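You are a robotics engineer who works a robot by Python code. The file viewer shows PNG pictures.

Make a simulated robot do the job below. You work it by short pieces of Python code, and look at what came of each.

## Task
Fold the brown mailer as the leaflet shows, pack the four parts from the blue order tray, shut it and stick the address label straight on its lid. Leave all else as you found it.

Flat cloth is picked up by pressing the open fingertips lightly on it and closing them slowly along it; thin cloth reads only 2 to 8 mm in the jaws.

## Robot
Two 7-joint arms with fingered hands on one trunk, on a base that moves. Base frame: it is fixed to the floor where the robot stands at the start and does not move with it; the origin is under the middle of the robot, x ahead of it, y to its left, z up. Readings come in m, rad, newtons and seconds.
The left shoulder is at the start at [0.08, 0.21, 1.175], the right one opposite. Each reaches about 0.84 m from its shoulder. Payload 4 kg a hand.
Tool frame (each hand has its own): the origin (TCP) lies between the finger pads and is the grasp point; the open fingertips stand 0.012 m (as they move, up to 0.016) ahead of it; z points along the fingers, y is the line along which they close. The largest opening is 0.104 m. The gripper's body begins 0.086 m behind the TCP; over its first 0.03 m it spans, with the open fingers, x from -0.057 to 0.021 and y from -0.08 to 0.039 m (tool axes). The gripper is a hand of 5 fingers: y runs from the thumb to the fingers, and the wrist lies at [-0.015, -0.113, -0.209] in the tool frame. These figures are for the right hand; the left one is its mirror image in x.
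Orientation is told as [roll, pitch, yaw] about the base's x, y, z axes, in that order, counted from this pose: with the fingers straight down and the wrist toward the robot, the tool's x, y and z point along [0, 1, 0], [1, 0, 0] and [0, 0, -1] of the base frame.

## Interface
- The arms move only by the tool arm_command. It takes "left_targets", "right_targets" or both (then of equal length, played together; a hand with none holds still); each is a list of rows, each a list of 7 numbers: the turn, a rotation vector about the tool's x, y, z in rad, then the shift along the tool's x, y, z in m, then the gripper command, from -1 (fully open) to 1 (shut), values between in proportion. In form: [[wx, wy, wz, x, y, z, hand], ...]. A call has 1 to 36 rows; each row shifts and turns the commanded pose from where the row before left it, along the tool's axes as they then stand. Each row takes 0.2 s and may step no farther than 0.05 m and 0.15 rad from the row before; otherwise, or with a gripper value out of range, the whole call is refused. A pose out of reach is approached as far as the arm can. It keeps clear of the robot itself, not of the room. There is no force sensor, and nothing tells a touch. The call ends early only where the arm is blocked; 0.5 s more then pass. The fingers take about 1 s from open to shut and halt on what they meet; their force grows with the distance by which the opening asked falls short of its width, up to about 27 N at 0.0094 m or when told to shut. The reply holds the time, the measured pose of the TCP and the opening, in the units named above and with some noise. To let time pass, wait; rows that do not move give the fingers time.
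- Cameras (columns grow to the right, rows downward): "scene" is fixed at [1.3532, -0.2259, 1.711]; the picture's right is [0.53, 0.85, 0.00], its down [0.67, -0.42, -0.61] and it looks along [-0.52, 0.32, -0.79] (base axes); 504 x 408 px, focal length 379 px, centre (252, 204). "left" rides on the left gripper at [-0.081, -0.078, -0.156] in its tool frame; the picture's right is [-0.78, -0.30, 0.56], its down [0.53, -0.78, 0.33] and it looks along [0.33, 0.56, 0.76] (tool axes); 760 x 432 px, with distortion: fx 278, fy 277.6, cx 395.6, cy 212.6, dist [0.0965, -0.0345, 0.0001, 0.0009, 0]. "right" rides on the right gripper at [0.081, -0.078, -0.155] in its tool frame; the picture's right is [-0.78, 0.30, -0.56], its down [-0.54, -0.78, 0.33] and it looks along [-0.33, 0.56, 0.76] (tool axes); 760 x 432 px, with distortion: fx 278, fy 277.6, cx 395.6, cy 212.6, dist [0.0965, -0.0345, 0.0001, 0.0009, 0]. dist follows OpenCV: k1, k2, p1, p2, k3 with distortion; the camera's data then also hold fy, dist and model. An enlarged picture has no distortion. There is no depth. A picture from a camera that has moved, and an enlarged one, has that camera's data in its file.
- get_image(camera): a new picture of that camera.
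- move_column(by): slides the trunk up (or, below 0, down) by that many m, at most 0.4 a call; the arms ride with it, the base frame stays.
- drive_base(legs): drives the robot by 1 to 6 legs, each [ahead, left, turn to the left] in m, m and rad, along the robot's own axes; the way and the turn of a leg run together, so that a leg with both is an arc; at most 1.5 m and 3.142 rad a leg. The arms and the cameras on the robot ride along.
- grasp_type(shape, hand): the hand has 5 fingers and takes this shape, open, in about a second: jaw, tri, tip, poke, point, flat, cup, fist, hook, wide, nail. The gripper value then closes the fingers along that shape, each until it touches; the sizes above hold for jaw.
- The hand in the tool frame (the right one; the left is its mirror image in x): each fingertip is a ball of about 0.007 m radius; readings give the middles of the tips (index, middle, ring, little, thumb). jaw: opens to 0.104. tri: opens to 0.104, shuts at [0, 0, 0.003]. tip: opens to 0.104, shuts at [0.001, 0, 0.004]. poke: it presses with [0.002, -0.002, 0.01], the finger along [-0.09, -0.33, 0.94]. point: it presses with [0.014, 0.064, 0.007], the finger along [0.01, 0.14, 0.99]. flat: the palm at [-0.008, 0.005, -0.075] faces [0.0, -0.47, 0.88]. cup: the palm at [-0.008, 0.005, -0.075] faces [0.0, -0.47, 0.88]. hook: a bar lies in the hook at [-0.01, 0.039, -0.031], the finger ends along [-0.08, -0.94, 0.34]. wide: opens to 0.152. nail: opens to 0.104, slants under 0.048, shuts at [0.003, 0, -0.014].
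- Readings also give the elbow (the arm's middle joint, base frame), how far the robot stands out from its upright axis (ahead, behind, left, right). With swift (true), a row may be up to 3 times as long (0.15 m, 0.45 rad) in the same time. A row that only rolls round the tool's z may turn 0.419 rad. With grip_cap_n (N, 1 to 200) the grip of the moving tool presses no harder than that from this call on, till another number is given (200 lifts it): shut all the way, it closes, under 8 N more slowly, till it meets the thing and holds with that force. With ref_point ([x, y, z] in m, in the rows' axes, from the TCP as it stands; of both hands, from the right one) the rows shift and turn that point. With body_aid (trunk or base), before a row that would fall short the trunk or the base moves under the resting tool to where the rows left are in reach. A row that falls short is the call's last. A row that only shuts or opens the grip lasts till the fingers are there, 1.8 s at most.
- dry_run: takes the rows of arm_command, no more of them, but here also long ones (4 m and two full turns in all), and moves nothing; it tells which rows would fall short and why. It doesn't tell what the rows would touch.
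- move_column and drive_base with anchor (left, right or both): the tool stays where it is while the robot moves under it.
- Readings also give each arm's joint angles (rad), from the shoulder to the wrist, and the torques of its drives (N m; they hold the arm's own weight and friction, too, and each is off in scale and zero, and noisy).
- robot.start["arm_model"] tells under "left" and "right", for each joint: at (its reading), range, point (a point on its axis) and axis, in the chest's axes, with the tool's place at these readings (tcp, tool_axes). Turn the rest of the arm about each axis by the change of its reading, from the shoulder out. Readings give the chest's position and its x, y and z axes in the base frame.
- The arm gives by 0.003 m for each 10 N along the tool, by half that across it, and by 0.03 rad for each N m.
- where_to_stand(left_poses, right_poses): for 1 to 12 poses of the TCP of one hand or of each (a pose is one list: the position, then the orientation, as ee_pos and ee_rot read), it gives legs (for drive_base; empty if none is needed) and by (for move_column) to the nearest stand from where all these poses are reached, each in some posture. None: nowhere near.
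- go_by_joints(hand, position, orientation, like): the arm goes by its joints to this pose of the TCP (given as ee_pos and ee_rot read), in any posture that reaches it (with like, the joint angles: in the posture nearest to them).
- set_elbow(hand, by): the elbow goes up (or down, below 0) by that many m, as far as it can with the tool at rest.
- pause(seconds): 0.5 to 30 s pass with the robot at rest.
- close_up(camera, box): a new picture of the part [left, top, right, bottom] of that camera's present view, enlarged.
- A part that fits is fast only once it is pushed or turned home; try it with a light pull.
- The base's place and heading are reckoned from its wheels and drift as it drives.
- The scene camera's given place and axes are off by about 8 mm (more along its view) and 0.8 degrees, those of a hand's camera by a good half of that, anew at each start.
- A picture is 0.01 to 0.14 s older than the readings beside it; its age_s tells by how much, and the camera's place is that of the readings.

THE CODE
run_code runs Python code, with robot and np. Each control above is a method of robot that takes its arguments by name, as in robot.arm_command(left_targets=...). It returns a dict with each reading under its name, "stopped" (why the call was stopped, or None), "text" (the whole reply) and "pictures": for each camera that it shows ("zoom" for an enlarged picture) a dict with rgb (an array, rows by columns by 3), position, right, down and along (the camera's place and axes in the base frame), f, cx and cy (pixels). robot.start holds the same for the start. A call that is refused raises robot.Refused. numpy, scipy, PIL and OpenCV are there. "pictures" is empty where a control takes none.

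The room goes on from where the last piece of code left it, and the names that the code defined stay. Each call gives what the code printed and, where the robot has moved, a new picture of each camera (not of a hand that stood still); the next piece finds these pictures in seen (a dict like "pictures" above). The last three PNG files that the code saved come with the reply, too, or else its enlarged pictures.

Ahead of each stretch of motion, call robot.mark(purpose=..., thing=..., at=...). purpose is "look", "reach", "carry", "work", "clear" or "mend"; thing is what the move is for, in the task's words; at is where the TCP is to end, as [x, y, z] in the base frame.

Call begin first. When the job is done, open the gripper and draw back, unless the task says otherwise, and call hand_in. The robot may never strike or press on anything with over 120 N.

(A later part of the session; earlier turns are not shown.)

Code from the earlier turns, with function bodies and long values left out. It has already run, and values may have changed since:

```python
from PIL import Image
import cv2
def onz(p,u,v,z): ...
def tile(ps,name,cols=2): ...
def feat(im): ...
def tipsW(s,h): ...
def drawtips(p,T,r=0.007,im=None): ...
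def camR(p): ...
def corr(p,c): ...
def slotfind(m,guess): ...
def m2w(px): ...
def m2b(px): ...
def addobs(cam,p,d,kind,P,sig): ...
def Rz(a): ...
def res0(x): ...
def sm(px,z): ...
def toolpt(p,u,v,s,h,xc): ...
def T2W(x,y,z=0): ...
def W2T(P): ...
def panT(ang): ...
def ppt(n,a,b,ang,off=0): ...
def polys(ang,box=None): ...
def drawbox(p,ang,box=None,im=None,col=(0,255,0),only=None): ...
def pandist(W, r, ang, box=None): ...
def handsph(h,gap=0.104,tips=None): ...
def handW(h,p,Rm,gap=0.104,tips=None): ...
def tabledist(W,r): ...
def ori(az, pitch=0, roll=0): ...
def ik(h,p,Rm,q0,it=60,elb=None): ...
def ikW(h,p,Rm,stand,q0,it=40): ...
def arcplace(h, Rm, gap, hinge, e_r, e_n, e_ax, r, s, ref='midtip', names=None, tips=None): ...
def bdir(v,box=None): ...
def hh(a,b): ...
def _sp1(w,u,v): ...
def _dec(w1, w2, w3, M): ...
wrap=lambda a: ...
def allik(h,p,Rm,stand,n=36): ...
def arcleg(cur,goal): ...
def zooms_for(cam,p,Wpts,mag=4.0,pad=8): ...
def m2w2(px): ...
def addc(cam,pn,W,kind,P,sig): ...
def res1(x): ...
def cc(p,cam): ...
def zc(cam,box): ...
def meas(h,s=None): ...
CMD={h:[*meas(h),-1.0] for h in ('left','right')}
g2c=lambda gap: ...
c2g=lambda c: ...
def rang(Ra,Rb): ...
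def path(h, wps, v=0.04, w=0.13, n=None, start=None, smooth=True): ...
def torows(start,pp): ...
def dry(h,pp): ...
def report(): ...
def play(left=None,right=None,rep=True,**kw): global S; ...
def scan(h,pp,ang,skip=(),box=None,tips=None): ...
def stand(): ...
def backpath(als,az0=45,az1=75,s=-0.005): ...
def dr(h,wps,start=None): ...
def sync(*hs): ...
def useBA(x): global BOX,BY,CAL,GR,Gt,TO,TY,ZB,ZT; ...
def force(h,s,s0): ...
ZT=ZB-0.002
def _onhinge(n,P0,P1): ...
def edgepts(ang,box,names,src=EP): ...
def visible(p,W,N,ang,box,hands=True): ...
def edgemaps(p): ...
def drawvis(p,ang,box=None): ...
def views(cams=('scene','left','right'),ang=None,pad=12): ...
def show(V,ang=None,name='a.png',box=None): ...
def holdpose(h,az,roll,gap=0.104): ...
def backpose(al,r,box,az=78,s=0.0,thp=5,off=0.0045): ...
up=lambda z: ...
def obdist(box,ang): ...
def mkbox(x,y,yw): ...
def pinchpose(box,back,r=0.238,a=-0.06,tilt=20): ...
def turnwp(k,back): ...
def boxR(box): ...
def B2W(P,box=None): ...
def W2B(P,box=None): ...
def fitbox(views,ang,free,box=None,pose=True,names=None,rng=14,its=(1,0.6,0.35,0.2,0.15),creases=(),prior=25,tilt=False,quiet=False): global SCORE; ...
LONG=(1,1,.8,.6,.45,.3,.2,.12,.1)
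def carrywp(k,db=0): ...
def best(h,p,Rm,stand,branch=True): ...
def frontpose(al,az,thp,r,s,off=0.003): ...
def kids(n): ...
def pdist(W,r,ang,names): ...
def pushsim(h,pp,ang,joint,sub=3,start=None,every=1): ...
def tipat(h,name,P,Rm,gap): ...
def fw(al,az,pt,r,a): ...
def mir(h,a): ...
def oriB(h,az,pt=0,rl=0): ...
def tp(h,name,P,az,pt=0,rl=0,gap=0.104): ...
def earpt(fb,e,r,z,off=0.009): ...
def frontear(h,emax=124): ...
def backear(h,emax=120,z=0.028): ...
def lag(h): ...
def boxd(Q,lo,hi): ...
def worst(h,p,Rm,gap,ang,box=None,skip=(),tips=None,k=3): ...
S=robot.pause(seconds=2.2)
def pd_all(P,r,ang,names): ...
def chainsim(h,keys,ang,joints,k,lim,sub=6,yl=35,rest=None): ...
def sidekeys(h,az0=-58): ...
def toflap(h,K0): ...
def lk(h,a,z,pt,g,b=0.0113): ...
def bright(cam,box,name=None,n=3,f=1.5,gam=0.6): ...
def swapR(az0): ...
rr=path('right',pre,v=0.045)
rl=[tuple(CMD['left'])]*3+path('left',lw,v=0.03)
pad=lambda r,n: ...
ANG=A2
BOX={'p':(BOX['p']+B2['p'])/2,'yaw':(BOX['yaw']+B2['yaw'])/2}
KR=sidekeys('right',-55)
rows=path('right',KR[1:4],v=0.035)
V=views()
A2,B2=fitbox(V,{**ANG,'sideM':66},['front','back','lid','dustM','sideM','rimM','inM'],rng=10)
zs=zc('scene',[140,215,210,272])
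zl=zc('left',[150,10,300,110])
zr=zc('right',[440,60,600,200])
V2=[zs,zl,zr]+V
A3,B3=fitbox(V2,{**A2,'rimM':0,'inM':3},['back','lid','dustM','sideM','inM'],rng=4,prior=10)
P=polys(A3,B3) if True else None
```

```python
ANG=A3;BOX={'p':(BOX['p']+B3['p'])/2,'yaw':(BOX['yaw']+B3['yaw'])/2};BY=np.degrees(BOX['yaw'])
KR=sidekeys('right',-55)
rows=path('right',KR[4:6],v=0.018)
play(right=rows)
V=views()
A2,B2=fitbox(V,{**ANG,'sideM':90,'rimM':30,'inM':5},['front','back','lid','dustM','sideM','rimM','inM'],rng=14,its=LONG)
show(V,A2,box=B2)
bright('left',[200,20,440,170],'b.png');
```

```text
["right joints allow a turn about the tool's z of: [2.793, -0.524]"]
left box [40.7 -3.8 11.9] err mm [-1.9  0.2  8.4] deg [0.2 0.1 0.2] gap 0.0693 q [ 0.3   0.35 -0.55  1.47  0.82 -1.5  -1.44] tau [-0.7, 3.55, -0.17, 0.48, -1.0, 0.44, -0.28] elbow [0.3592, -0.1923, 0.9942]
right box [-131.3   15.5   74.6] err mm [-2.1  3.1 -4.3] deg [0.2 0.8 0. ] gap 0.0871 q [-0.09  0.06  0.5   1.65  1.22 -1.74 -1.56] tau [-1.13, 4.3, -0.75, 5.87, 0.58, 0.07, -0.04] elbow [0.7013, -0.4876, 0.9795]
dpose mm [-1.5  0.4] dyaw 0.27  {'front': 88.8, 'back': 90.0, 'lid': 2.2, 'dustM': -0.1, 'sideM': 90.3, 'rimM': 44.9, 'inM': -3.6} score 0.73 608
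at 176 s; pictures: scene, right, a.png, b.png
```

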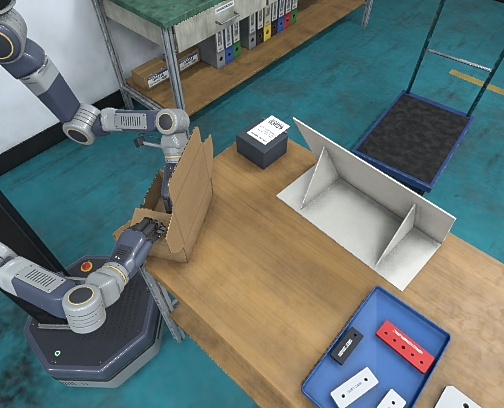

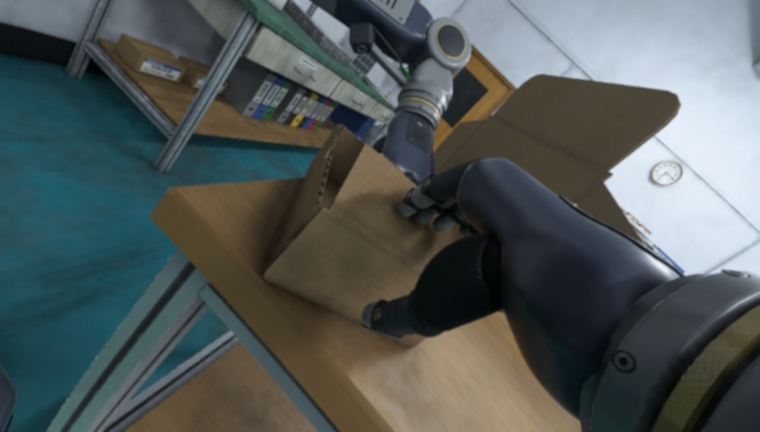

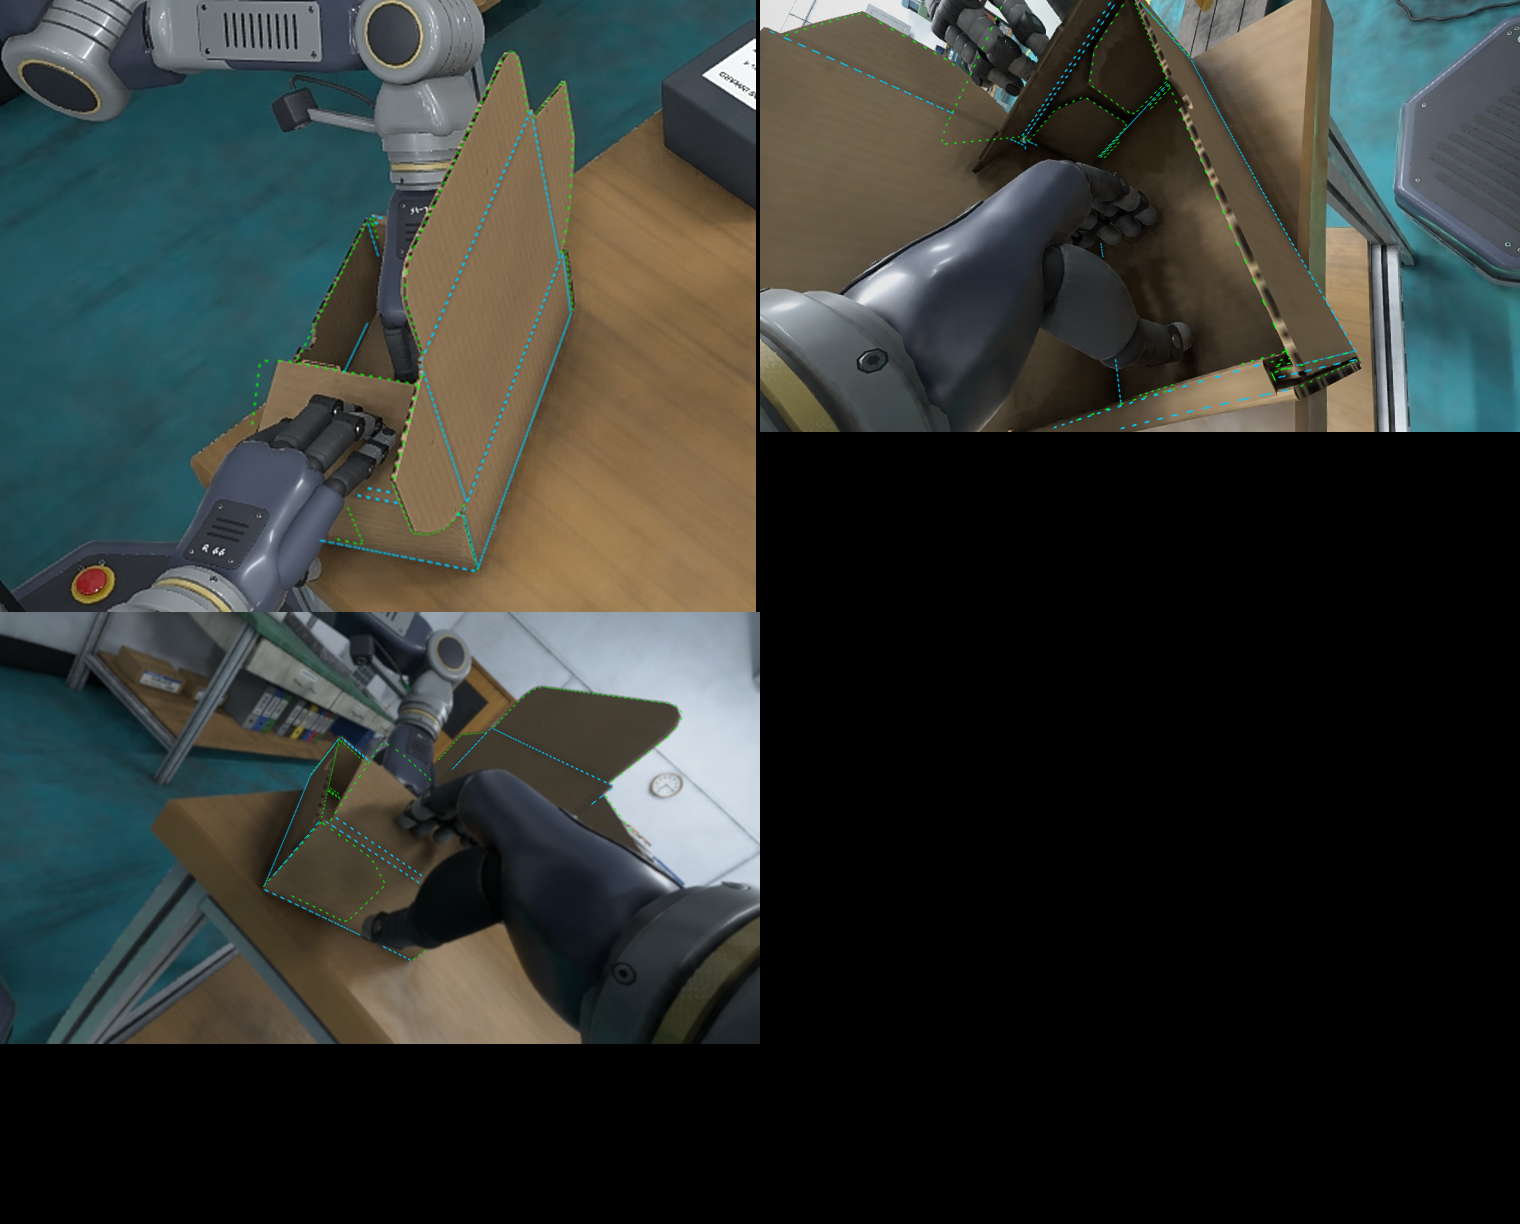

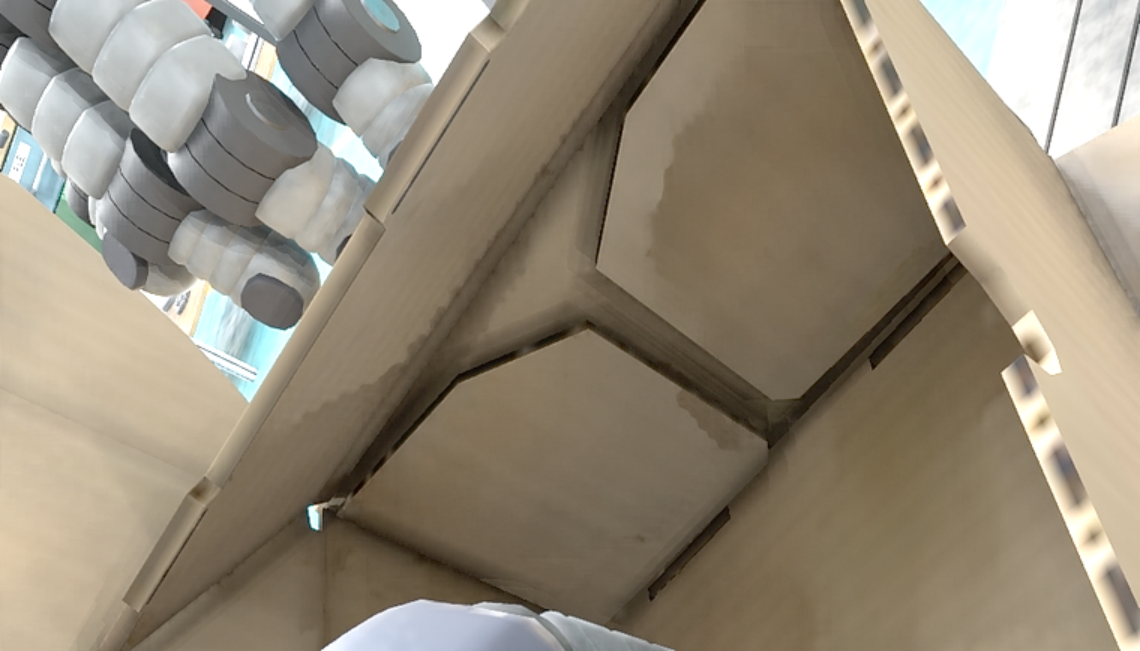

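```python
ANG={**A2,'rimM':55,'inM':3};BOX={'p':(BOX['p']+B2['p'])/2,'yaw':(BOX['yaw']+B2['yaw'])/2};BY=np.degrees(BOX['yaw'])
KR=sidekeys('right',-55)
K=[lk('right',0.103,0.025,-1,0.038),lk('right',0.104,0.0155,-4,0.031)]
rows=path('right',KR[6:9]+K,v=0.014)
print(len(rows))
robot.mark(purpose='work',thing='right inner wall of the mailer',at=list(map(float,K[-1][0])))
play(right=rows)
V=views()
A2,B2=fitbox(V,{**ANG,'sideM':90,'rimM':85,'inM':72},['front','back','lid','sideM','rimM','inM'],rng=8)
show(V,A2,box=B2)
print((np.array([W2B(np.array(t)) for t in tipsW(S,'right')])*1000).round(1))
bright('left',[260,20,460,170],'b.png');
```

```text
7
["right joints allow a turn about the tool's z of: [4.538, -2.967]"]
left box [41.9 -3.7 11.8] err mm [-1.3  0.5  8.3] deg [0.4 0.  0.3] gap 0.0693 q [ 0.3   0.35 -0.55  1.47  0.82 -1.5  -1.44] tau [-0.54, 3.08, -0.24, 0.34, -0.91, 0.11, -0.13] elbow [0.3592, -0.1923, 0.9942]
right box [-101.2   15.1   13.4] err mm [ 2.8  3.8 -2.1] deg [ 0.7  1.  -0.3] gap 0.0406 q [-0.3   0.14  0.25  1.71  0.53 -1.62 -1.26] tau [0.8, 1.82, 0.47, 2.27, -1.62, -0.43, -0.29] elbow [0.7116, -0.4704, 0.9806]
dpose mm [-0.8  1. ] dyaw 0.06  {'front': 87.8, 'back': 89.3, 'lid': 2.6, 'sideM': 90.6, 'rimM': 92.9, 'inM': 66.7} score 0.79 377
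[[ -72.3   20.2    8.6]
 [ -71.8    3.5    8.2]
 [ -74.7  -13.6   13.9]
 [ -74.   -27.3   26.6]
 [-124.7   14.2   13.1]]
at 178 s; pictures: scene, right, a.png, b.png
```

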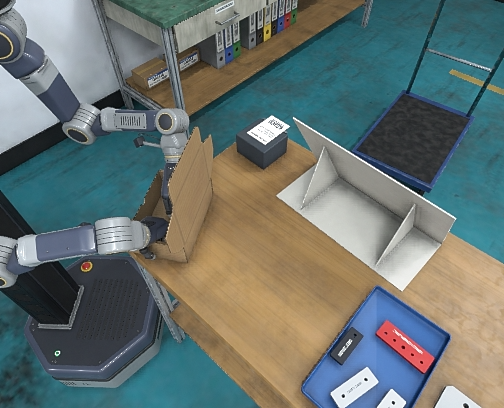

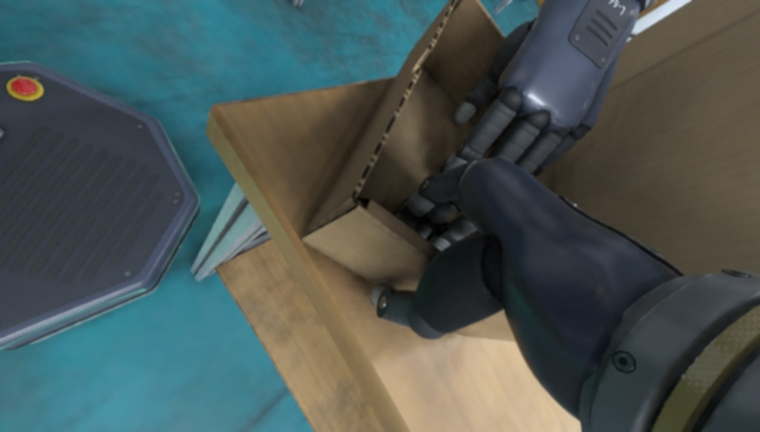

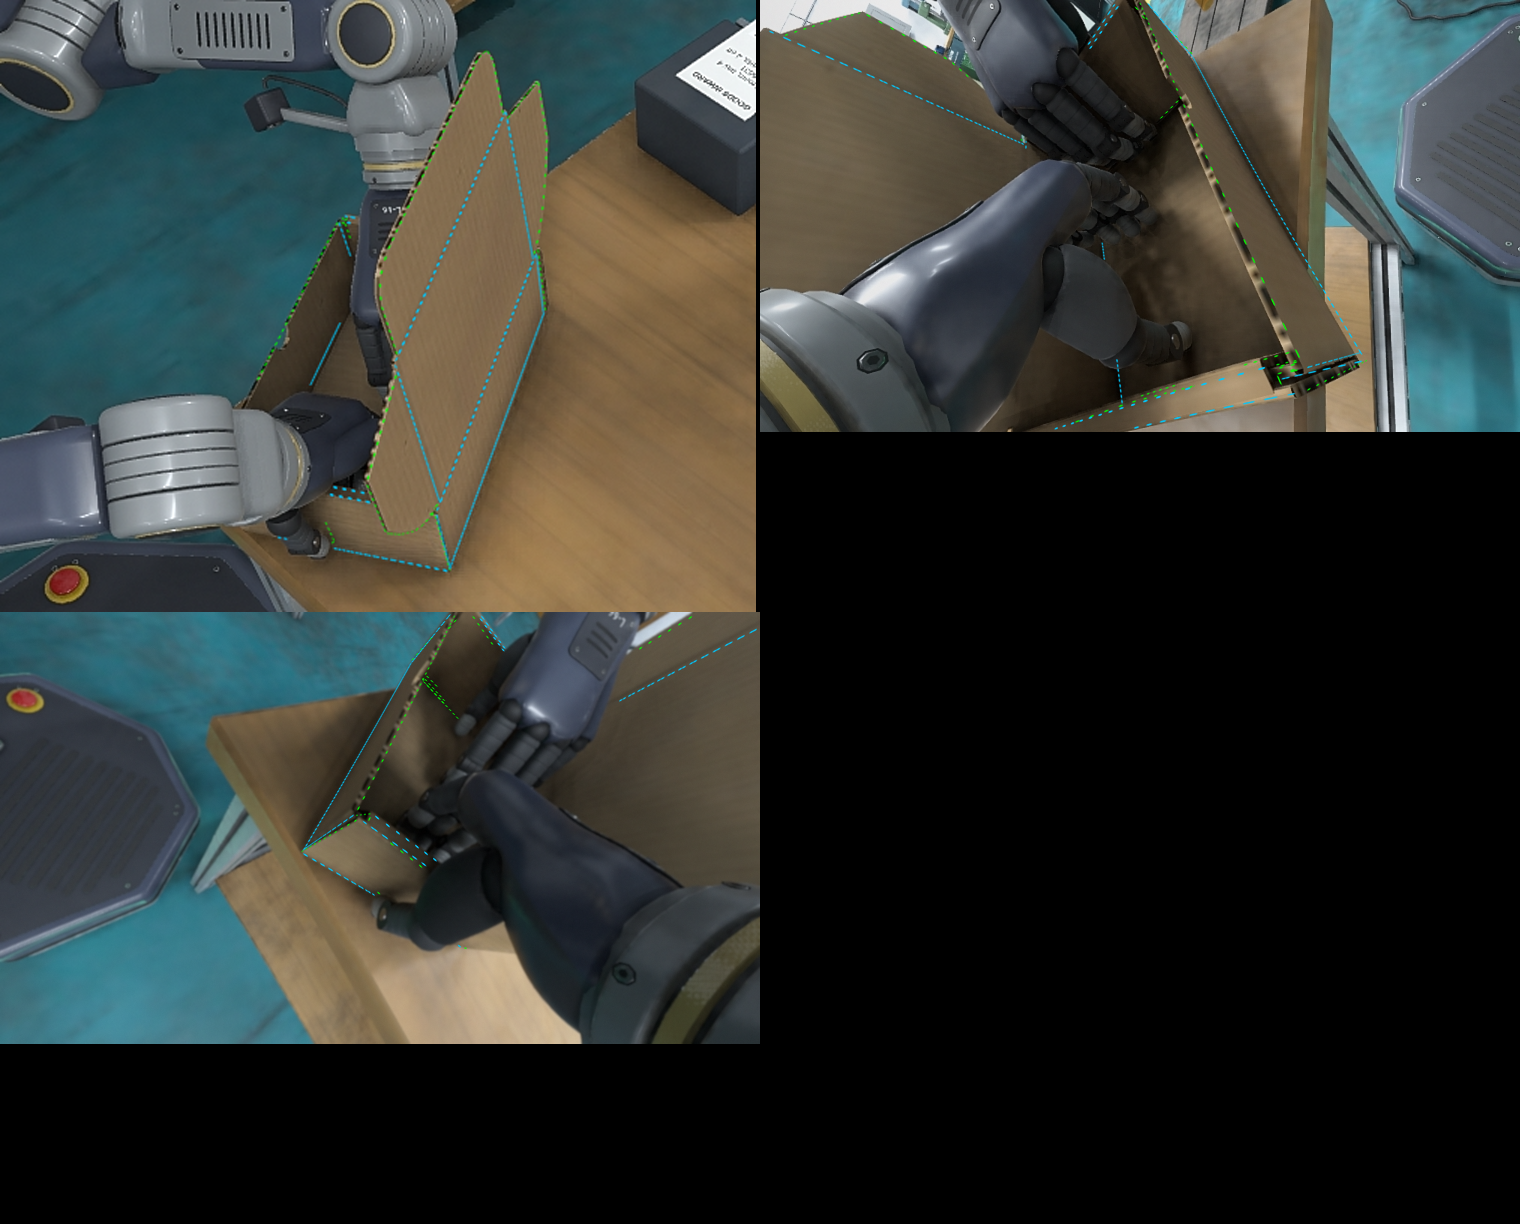

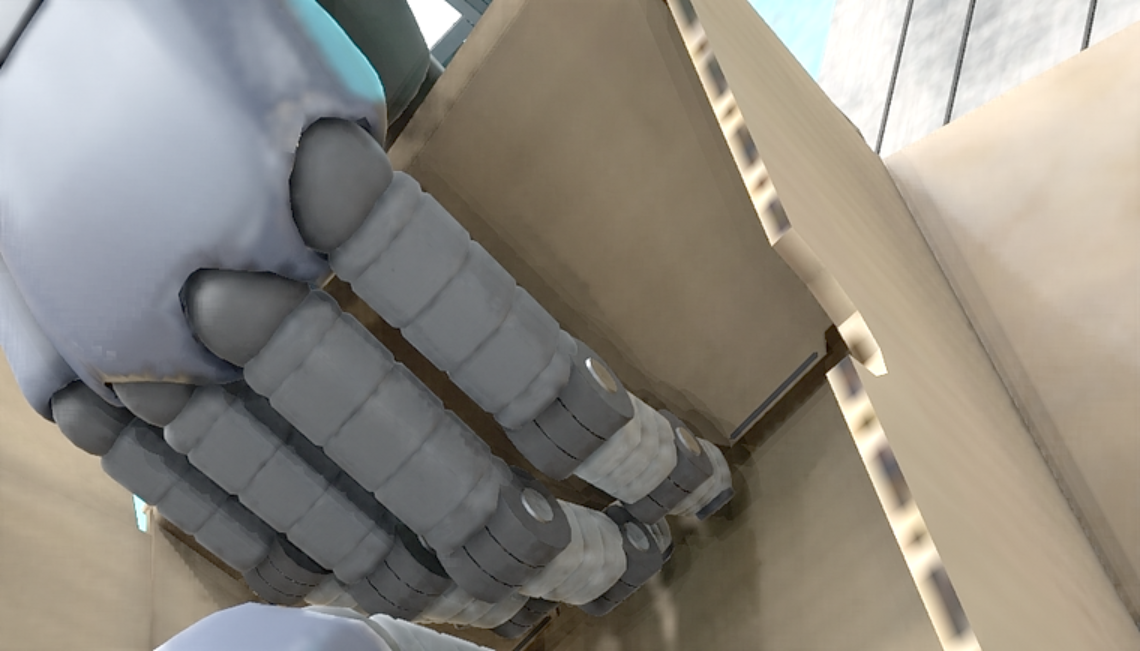

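```python
K=[lk('right',0.1095,0.0185,1,0.0,b=0.009),lk('right',0.113,0.0185,8,0.0,b=0.009),lk('right',0.113,0.0135,2,0.0,b=0.009)]
rows=path('right',K[:1],n=3)+path('right',K[1:2],n=3,start=K[0]);rows+=[rows[-1]]
play(right=rows)
print((np.array([W2B(np.array(t)) for t in tipsW(S,'right')])*1000).round(1))
bright('left',[320,50,440,170],'b.png');
```

```text
["right joints allow a turn about the tool's z of: [2.793, -2.967]"]
left box [41.8 -4.  11.8] err mm [-1.5  0.2  8.3] deg [0.3 0.1 0.3] gap 0.0693 q [ 0.3   0.35 -0.55  1.48  0.82 -1.5  -1.44] tau [-0.9, 3.48, -0.05, 0.2, -0.85, 0.45, -0.25] elbow [0.3592, -0.1923, 0.9942]
right box [-112.7   12.6   11.1] err mm [ 0.3  3.6 -7.4] deg [-0.3  0.4 -0. ] gap 0.0242 q [-0.21  0.1   0.33  1.66  0.75 -1.62 -1.44] tau [0.67, 6.02, 0.6, 6.81, 0.41, 0.36, -0.11] elbow [0.7119, -0.4821, 0.9813]
[[ -93.    18.6   10.4]
 [ -93.5    1.6   11.6]
 [ -93.   -13.8   16. ]
 [ -95.6  -29.2   28.8]
 [-122.1   13.5   10.1]]
at 180 s; pictures: scene, right, b.png
```

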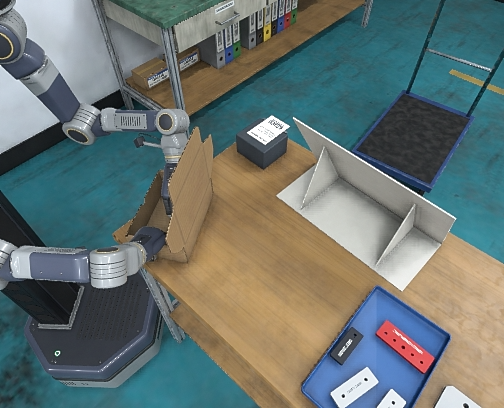

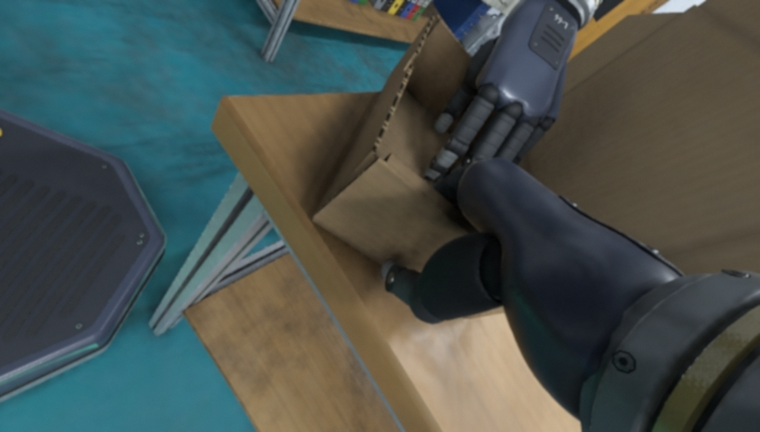

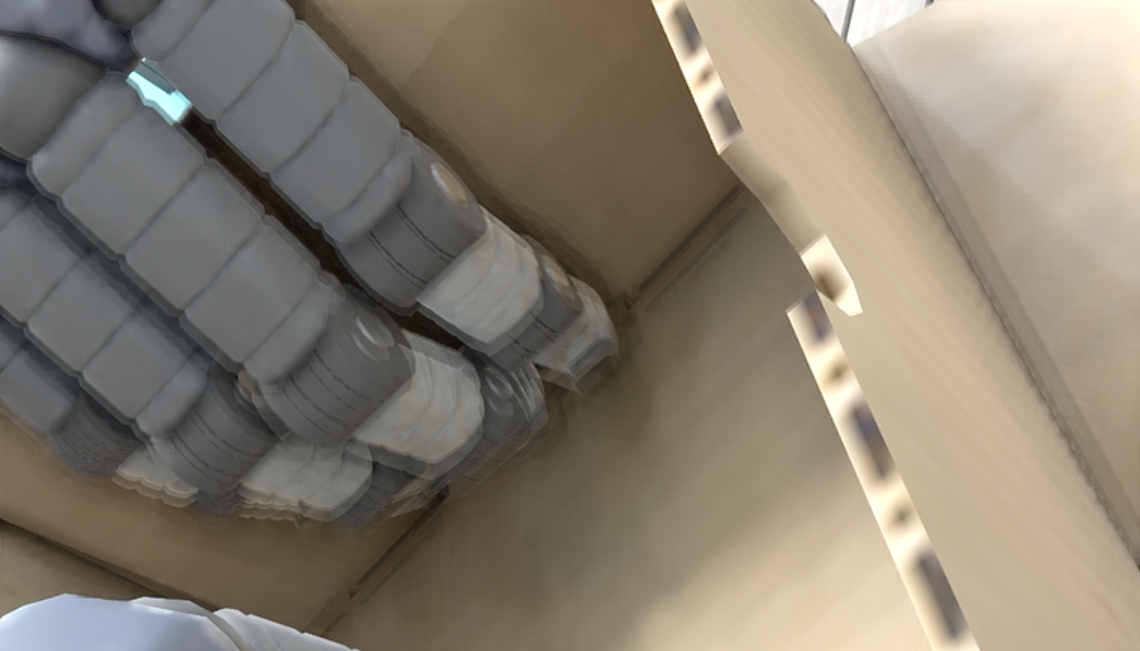

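```python
S=robot.pause(seconds=0.5)
report()
print((np.array([W2B(np.array(t)) for t in tipsW(S,'right')])*1000).round(1))
bright('left',[320,50,440,170],'b.png',n=2);
```

```text
left box [41.2 -4.3 11.9] err mm [-2.1 -0.   8.4] deg [ 0.2 -0.1  0.2] gap 0.0693 q [ 0.3   0.35 -0.55  1.47  0.82 -1.5  -1.44] tau [-0.92, 3.44, -0.8, 0.6, -0.9, 0.32, -0.16] elbow [0.3592, -0.1923, 0.9942]
right box [-117.2   11.1   10.7] err mm [-4.2  2.1 -7.8] deg [-0.3  0.5 -0.3] gap 0.0133 q [-0.2   0.1   0.34  1.66  0.75 -1.62 -1.44] tau [-1.03, 7.93, -0.71, 6.55, 1.36, 0.69, 0.0] elbow [0.7119, -0.4821, 0.9813]
[[-105.5   17.1    9. ]
 [-103.3   -0.8   10.3]
 [-103.5  -17.    14.8]
 [-104.4  -30.5   27.1]
 [-122.9   11.8    9.5]]
at 181 s; pictures: scene, right, b.png
```

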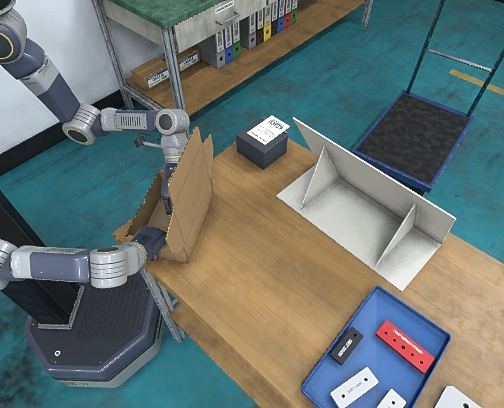

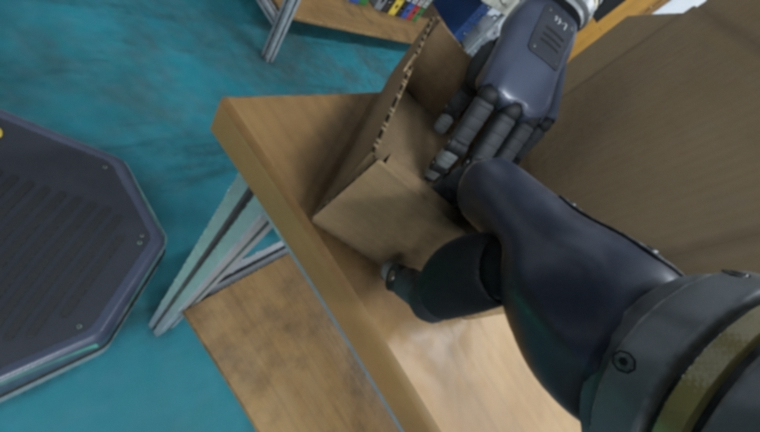

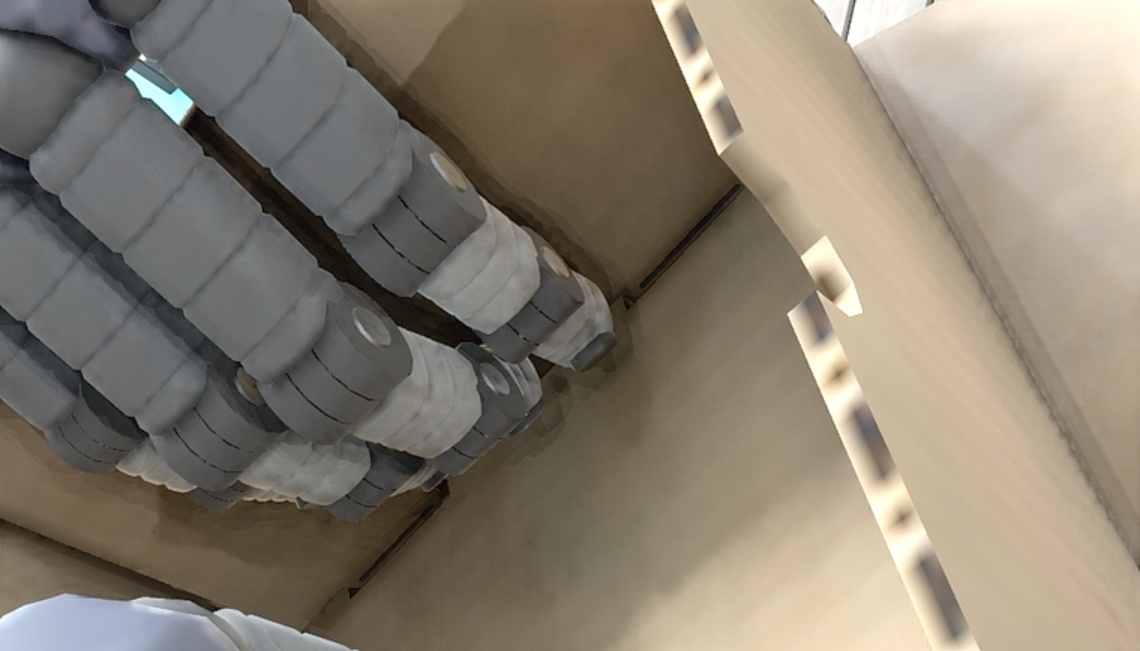

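```python
K=[lk('right',0.113,0.013,2,0.0,b=0.009),lk('right',0.113,0.015,2,0.022,b=0.009)]
rows=path('right',K[:1],n=3)+path('right',K[1:],n=2,start=K[0]);rows+=[rows[-1]]*2
robot.mark(purpose='work',thing='right inner wall of the mailer',at=list(map(float,K[-1][0])))
play(right=rows)
print((np.array([W2B(np.array(t)) for t in tipsW(S,'right')])*1000).round(1))
bright('left',[320,50,440,170],'b.png',n=2);
print(S['stands out'],S['robot x, y, heading'])
```

```text
["right joints allow a turn about the tool's z of: [2.793, -2.967]"]
left box [41.4 -4.1 11.8] err mm [-1.9  0.2  8.3] deg [0.3 0.1 0.3] gap 0.0693 q [ 0.3   0.35 -0.55  1.47  0.82 -1.5  -1.44] tau [-0.56, 2.99, -0.46, 0.89, -0.83, 0.29, -0.17] elbow [0.3592, -0.1923, 0.9942]
right box [-115.4   10.9    9.4] err mm [-2.4  1.9 -5.6] deg [ 0.1  0.7 -0.1] gap 0.0205 q [-0.23  0.11  0.3   1.69  0.64 -1.62 -1.37] tau [-0.95, 4.99, -0.76, 4.83, 0.34, 0.41, -0.15] elbow [0.7101, -0.4758, 0.98]
[[-101.2   16.7    7.3]
 [-100.3   -0.1    8.1]
 [ -99.7  -17.4   12.4]
 [ -96.7  -29.6   25.3]
 [-125.3   11.3    8.1]]
[0.492, 0.27, 0.303, 0.288] [0.4904, -0.4561, 1.041]
at 183 s; pictures: scene, right, b.png
```

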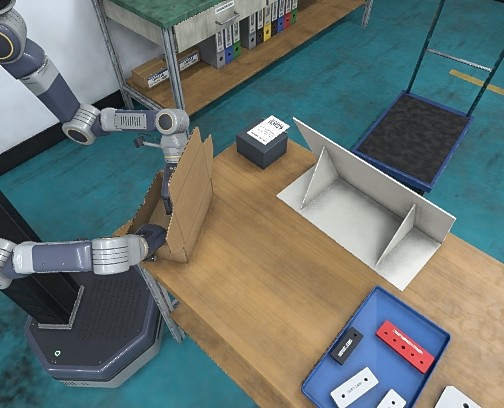

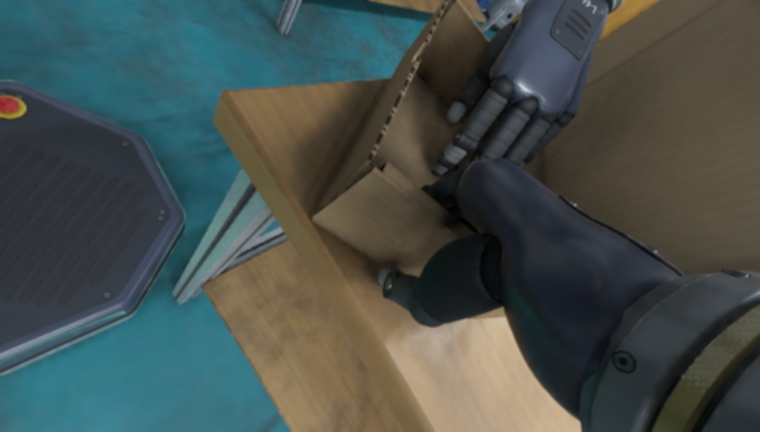

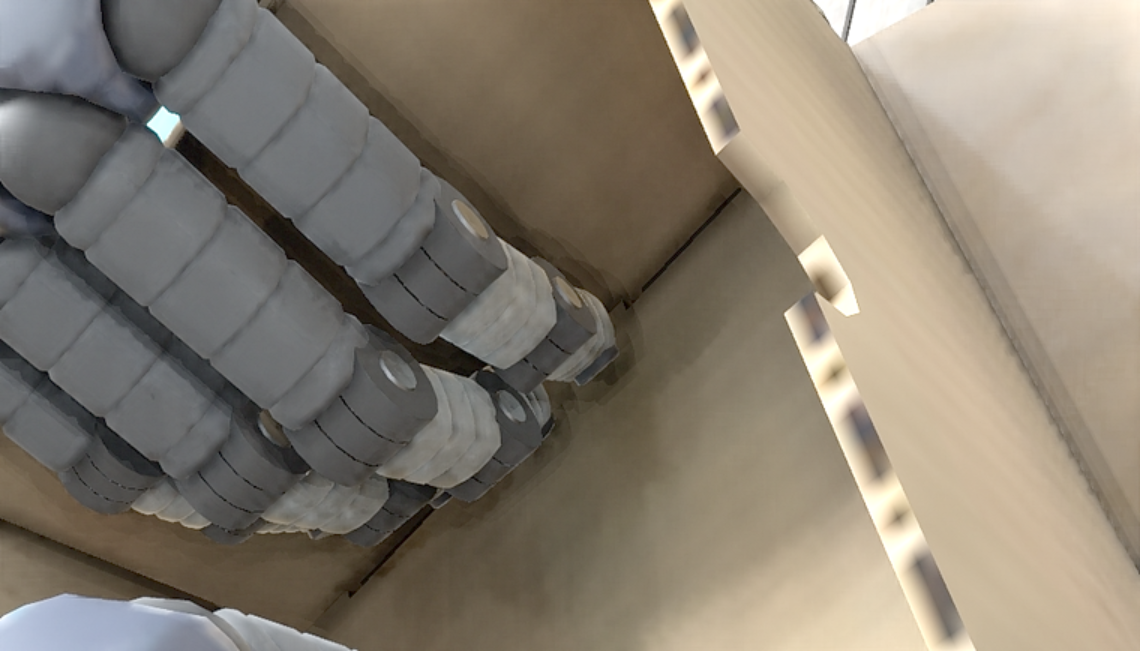

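```python
ANG={**ANG,'sideM':90,'rimM':88,'inM':92}
sync('left')
pL,RL=meas('left')
lw=[(pL+[0,0,0.05],RL,g2c(0.065)),(B2W([0.06,0.012,0.105]),RL,g2c(0.06)),(B2W([0.19,0.11,0.145]),oriB('left',-20,10,-4),g2c(0.06))]
rl=path('left',lw,v=0.035)
K=[lk('right',0.112,0.017,2,0.034,b=0.009),lk('right',0.111,0.032,1,0.034,b=0.009)]
rr=path('right',K[:1],n=1)+path('right',K[1:],n=3,start=K[0])
scan('left',rl,ANG)
robot.mark(purpose='clear',thing='mailer',at=list(map(float,lw[-1][0])))
play(left=rl,right=rr)
V=views()
A2,B2=fitbox(V,ANG,['front','back','lid','sideM','rimM','inM','sideP','dustM','dustP','tuck'],rng=6)
show(V,A2,box=B2)
```

```text
left 8 [((19.1, 'earBP', 'th'), 0), ((19.3, 'inP', 'thtip'), 1), ((24.7, 'inP', 'thtip'), 2)]
["left joints allow a turn about the tool's z of: [2.618, -2.443]", "right joints allow a turn about the tool's z of: [2.618, -0.698]"]
left box [189.4 108.8 138.5] err mm [-0.6 -1.2 -6.5] deg [-0.2 -0.2 -0.2] gap 0.0613 q [ 1.08  0.37 -0.66  1.88  1.22 -2.02 -1.25] tau [-0.38, 5.95, 1.51, 4.73, 1.05, 0.63, 0.01] elbow [0.2871, -0.2085, 0.9926]
right box [-112.3    9.5   24.7] err mm [-1.3  0.5 -7.3] deg [-0.1  0.6 -0.2] gap 0.0348 q [-0.24  0.13  0.29  1.74  0.62 -1.66 -1.32] tau [-0.91, 6.33, -0.42, 6.31, 0.73, 0.23, -0.01] elbow [0.71, -0.4692, 0.9778]
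dpose mm [-0.1 -0.3] dyaw -0.03  {'front': 88.3, 'back': 89.8, 'lid': 2.6, 'sideM': 88.3, 'rimM': 87.2, 'inM': 97.5, 'sideP': 89.3, 'dustM': 0.1, 'dustP': 0.4, 'tuck': -1.7} score 0.75 562
at 186 s; pictures: scene, right, left, a.png
```

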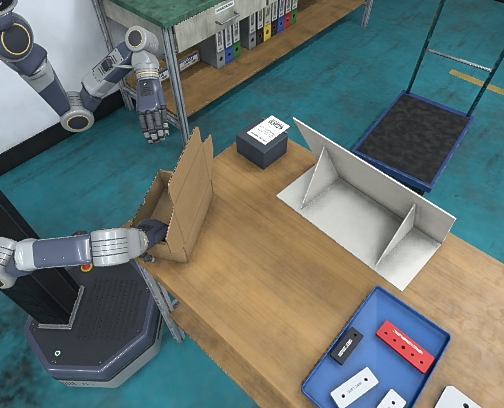

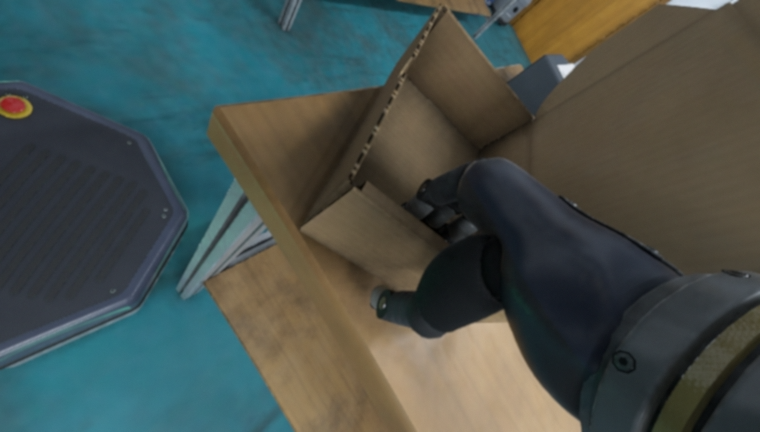

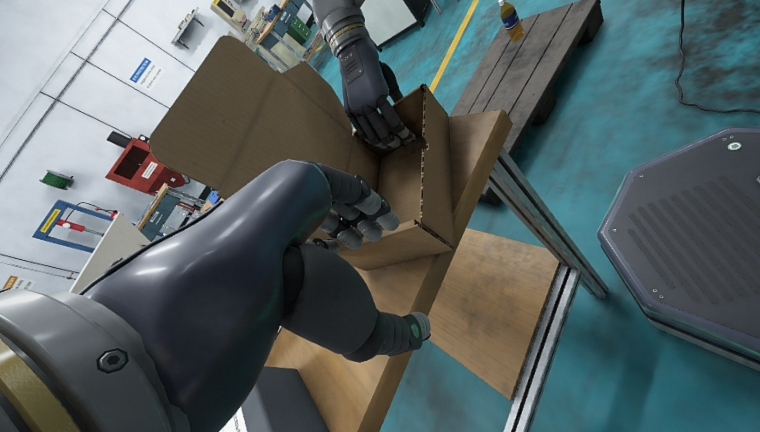

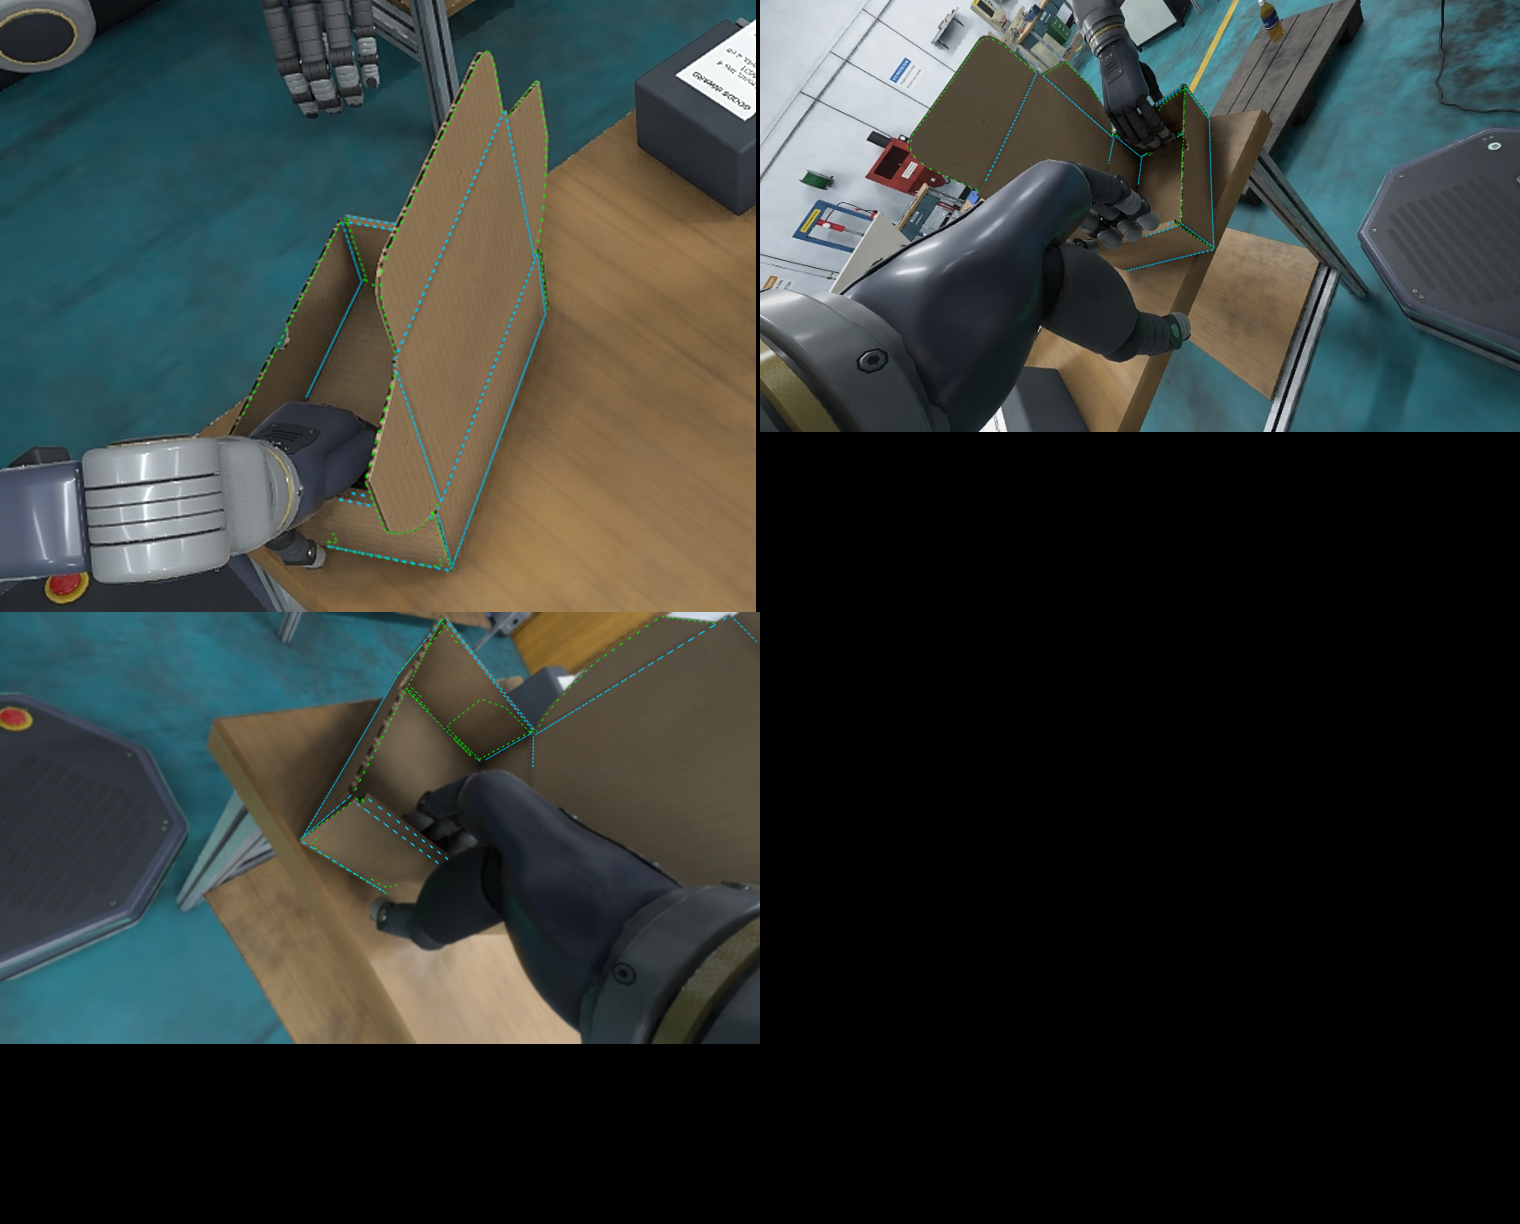

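```python
ANG={**A2,'tuck':0,'rimM':88,'inM':94};BOX=B2;BY=np.degrees(BOX['yaw'])
bright('left',[365,100,445,170],'b.png',n=3);
zp=zc('left',[440,0,640,215]);Image.fromarray(cv2.resize(np.clip((zp['rgb']/255)**0.6*300,0,255).astype(np.uint8),None,fx=1.5,fy=1.5)).save('a.png')
pl=V[1]
for n,uv,z in [('leg foot',(607,293),0),('pallet near foot',(492,204),0),('pallet mid foot',(537,124),0),('pallet far foot',(589,42),0),('pallet far top',(598,0),0.14),('pallet top other',(523,17),0.14),('cable',(680,100),0),('cable',(683,30),0),('cable',(755,112),0),('base corner',(598,234),0.2),('base corner',(628,173),0.2),('base corner',(728,128),0.2),('shelf corner',(581,270),0.2)]:
    print(n,W2T(onz(pl,*uv,z)).round(3))
```

```text
leg foot [ 0.013  0.029 -0.   ]
pallet near foot [ 0.516 -0.213  0.   ]
pallet mid foot [ 0.47  -0.661  0.   ]
pallet far foot [ 0.398 -1.116  0.   ]
pallet far top [ 0.36  -1.189  0.14 ]
pallet top other [ 0.729 -1.274  0.14 ]
cable [ 0.004 -0.709  0.   ]
cable [ 0.066 -1.046  0.   ]
cable [-0.175 -0.637  0.   ]
base corner [ 0.03  -0.088  0.2  ]
base corner [ 0.015 -0.292  0.2  ]
base corner [-0.147 -0.434  0.2  ]
shelf corner [0.039 0.028 0.2  ]
at 186 s; pictures: b.png, a.png
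```

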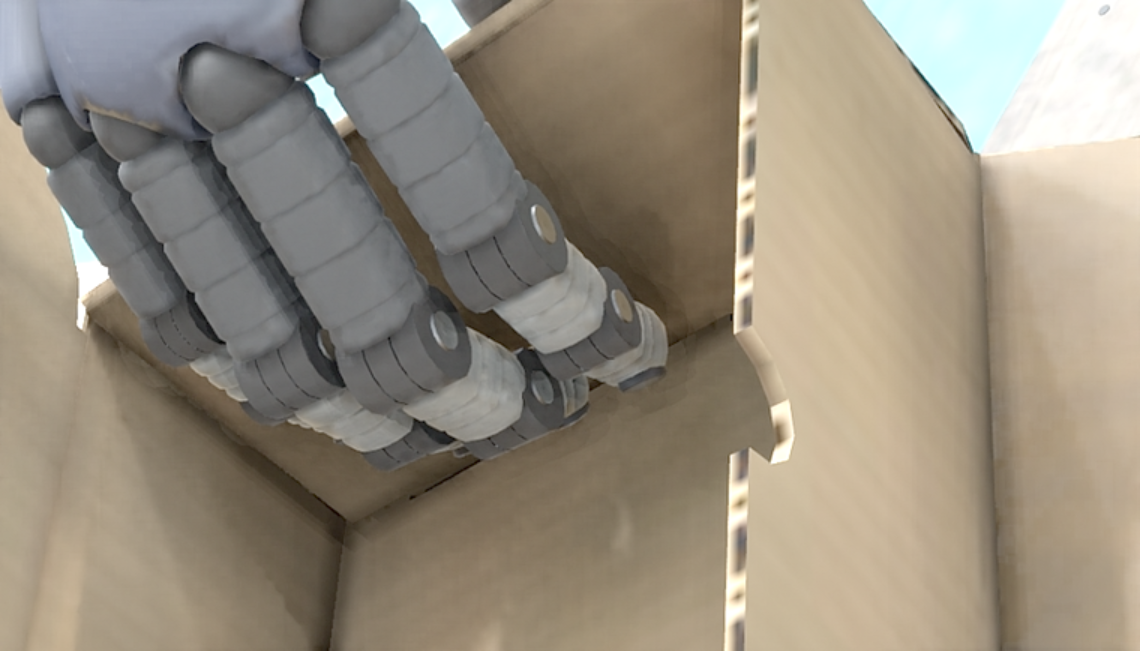

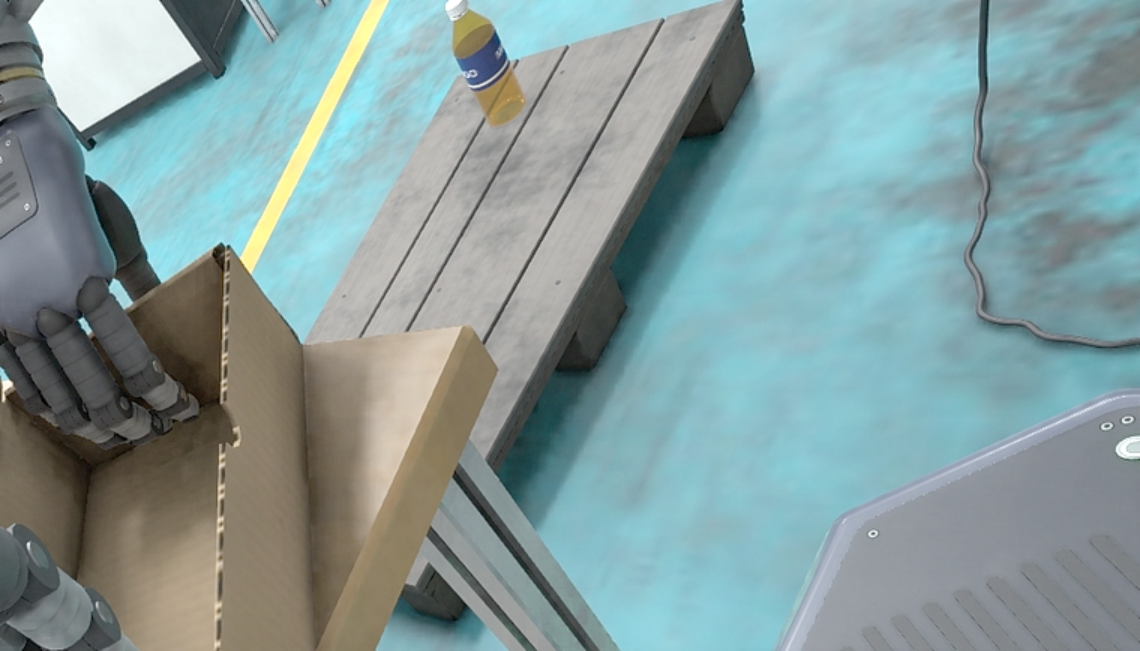

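```python
p,R=CMD['right'][:2]
p=p+bdir([0.0005,0,0])-[0,0,0.003]
robot.mark(purpose='carry',thing='mailer',at=list(map(float,T2W(0.327,0.135,ZT+0.027))))
rows=[(p,R,0.7),(p,R,1.0),(p,R,1.0),(p,R,1.0)]
play(right=rows)
GP0=meas('right');BOX0=dict(BOX)
rows=path('right',[(p+[0,0,0.04],R,1.0)],n=4)
play(right=rows)
pm,Rm=meas('right')
Bg={**BOX,'p':BOX['p']+pm-GP0[0]}
V=views()
A2,B2=fitbox(V,ANG,['lid'],box=Bg,rng=14,its=LONG,tilt=True)
show(V,A2,box=B2)
```

```text
["right joints allow a turn about the tool's z of: [2.793, -0.698]"]
left box [189.3 109.1 138.4] err mm [-0.7 -1.3 -6.6] deg [-0.3 -0.3 -0.3] gap 0.0613 q [ 1.08  0.37 -0.66  1.88  1.22 -2.02 -1.25] tau [-0.76, 6.06, 0.93, 4.43, 0.96, 0.66, 0.06] elbow [0.2871, -0.2085, 0.9926]
right box [-113.2   12.    20.6] err mm [-2.7  2.7 -8.4] deg [ 0.1  0.6 -0.1] gap 0.0062 q [-0.24  0.13  0.29  1.73  0.62 -1.65 -1.33] tau [-0.79, 6.17, -0.4, 6.57, 0.8, 0.17, 0.01] elbow [0.7097, -0.4697, 0.9792]
["right joints allow a turn about the tool's z of: [4.887, -2.967]"]
left box [189.3 109.1 138.3] err mm [-0.7 -1.3 -6.7] deg [-0.3 -0.3 -0.3] gap 0.0613 q [ 1.08  0.37 -0.66  1.88  1.22 -2.02 -1.25] tau [-0.64, 5.99, 0.75, 3.91, 1.02, 0.72, 0.01] elbow [0.2871, -0.2085, 0.9926]
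right box [-111.3   11.6   61.7] err mm [-0.9  2.3 -7.3] deg [-0.1  0.5 -0.2] gap 0.0043 q [-0.23  0.18  0.28  1.82  0.61 -1.78 -1.25] tau [-1.0, 7.51, -0.58, 6.16, 0.83, 0.38, -0.06] elbow [0.7146, -0.454, 0.9794]
dpose mm [-4.1  4.4] dyaw -1.62 z 40.0 tilt [3.1 3.1] {'lid': 7.1} score 0.3 535
at 189 s; pictures: scene, right, a.png
```

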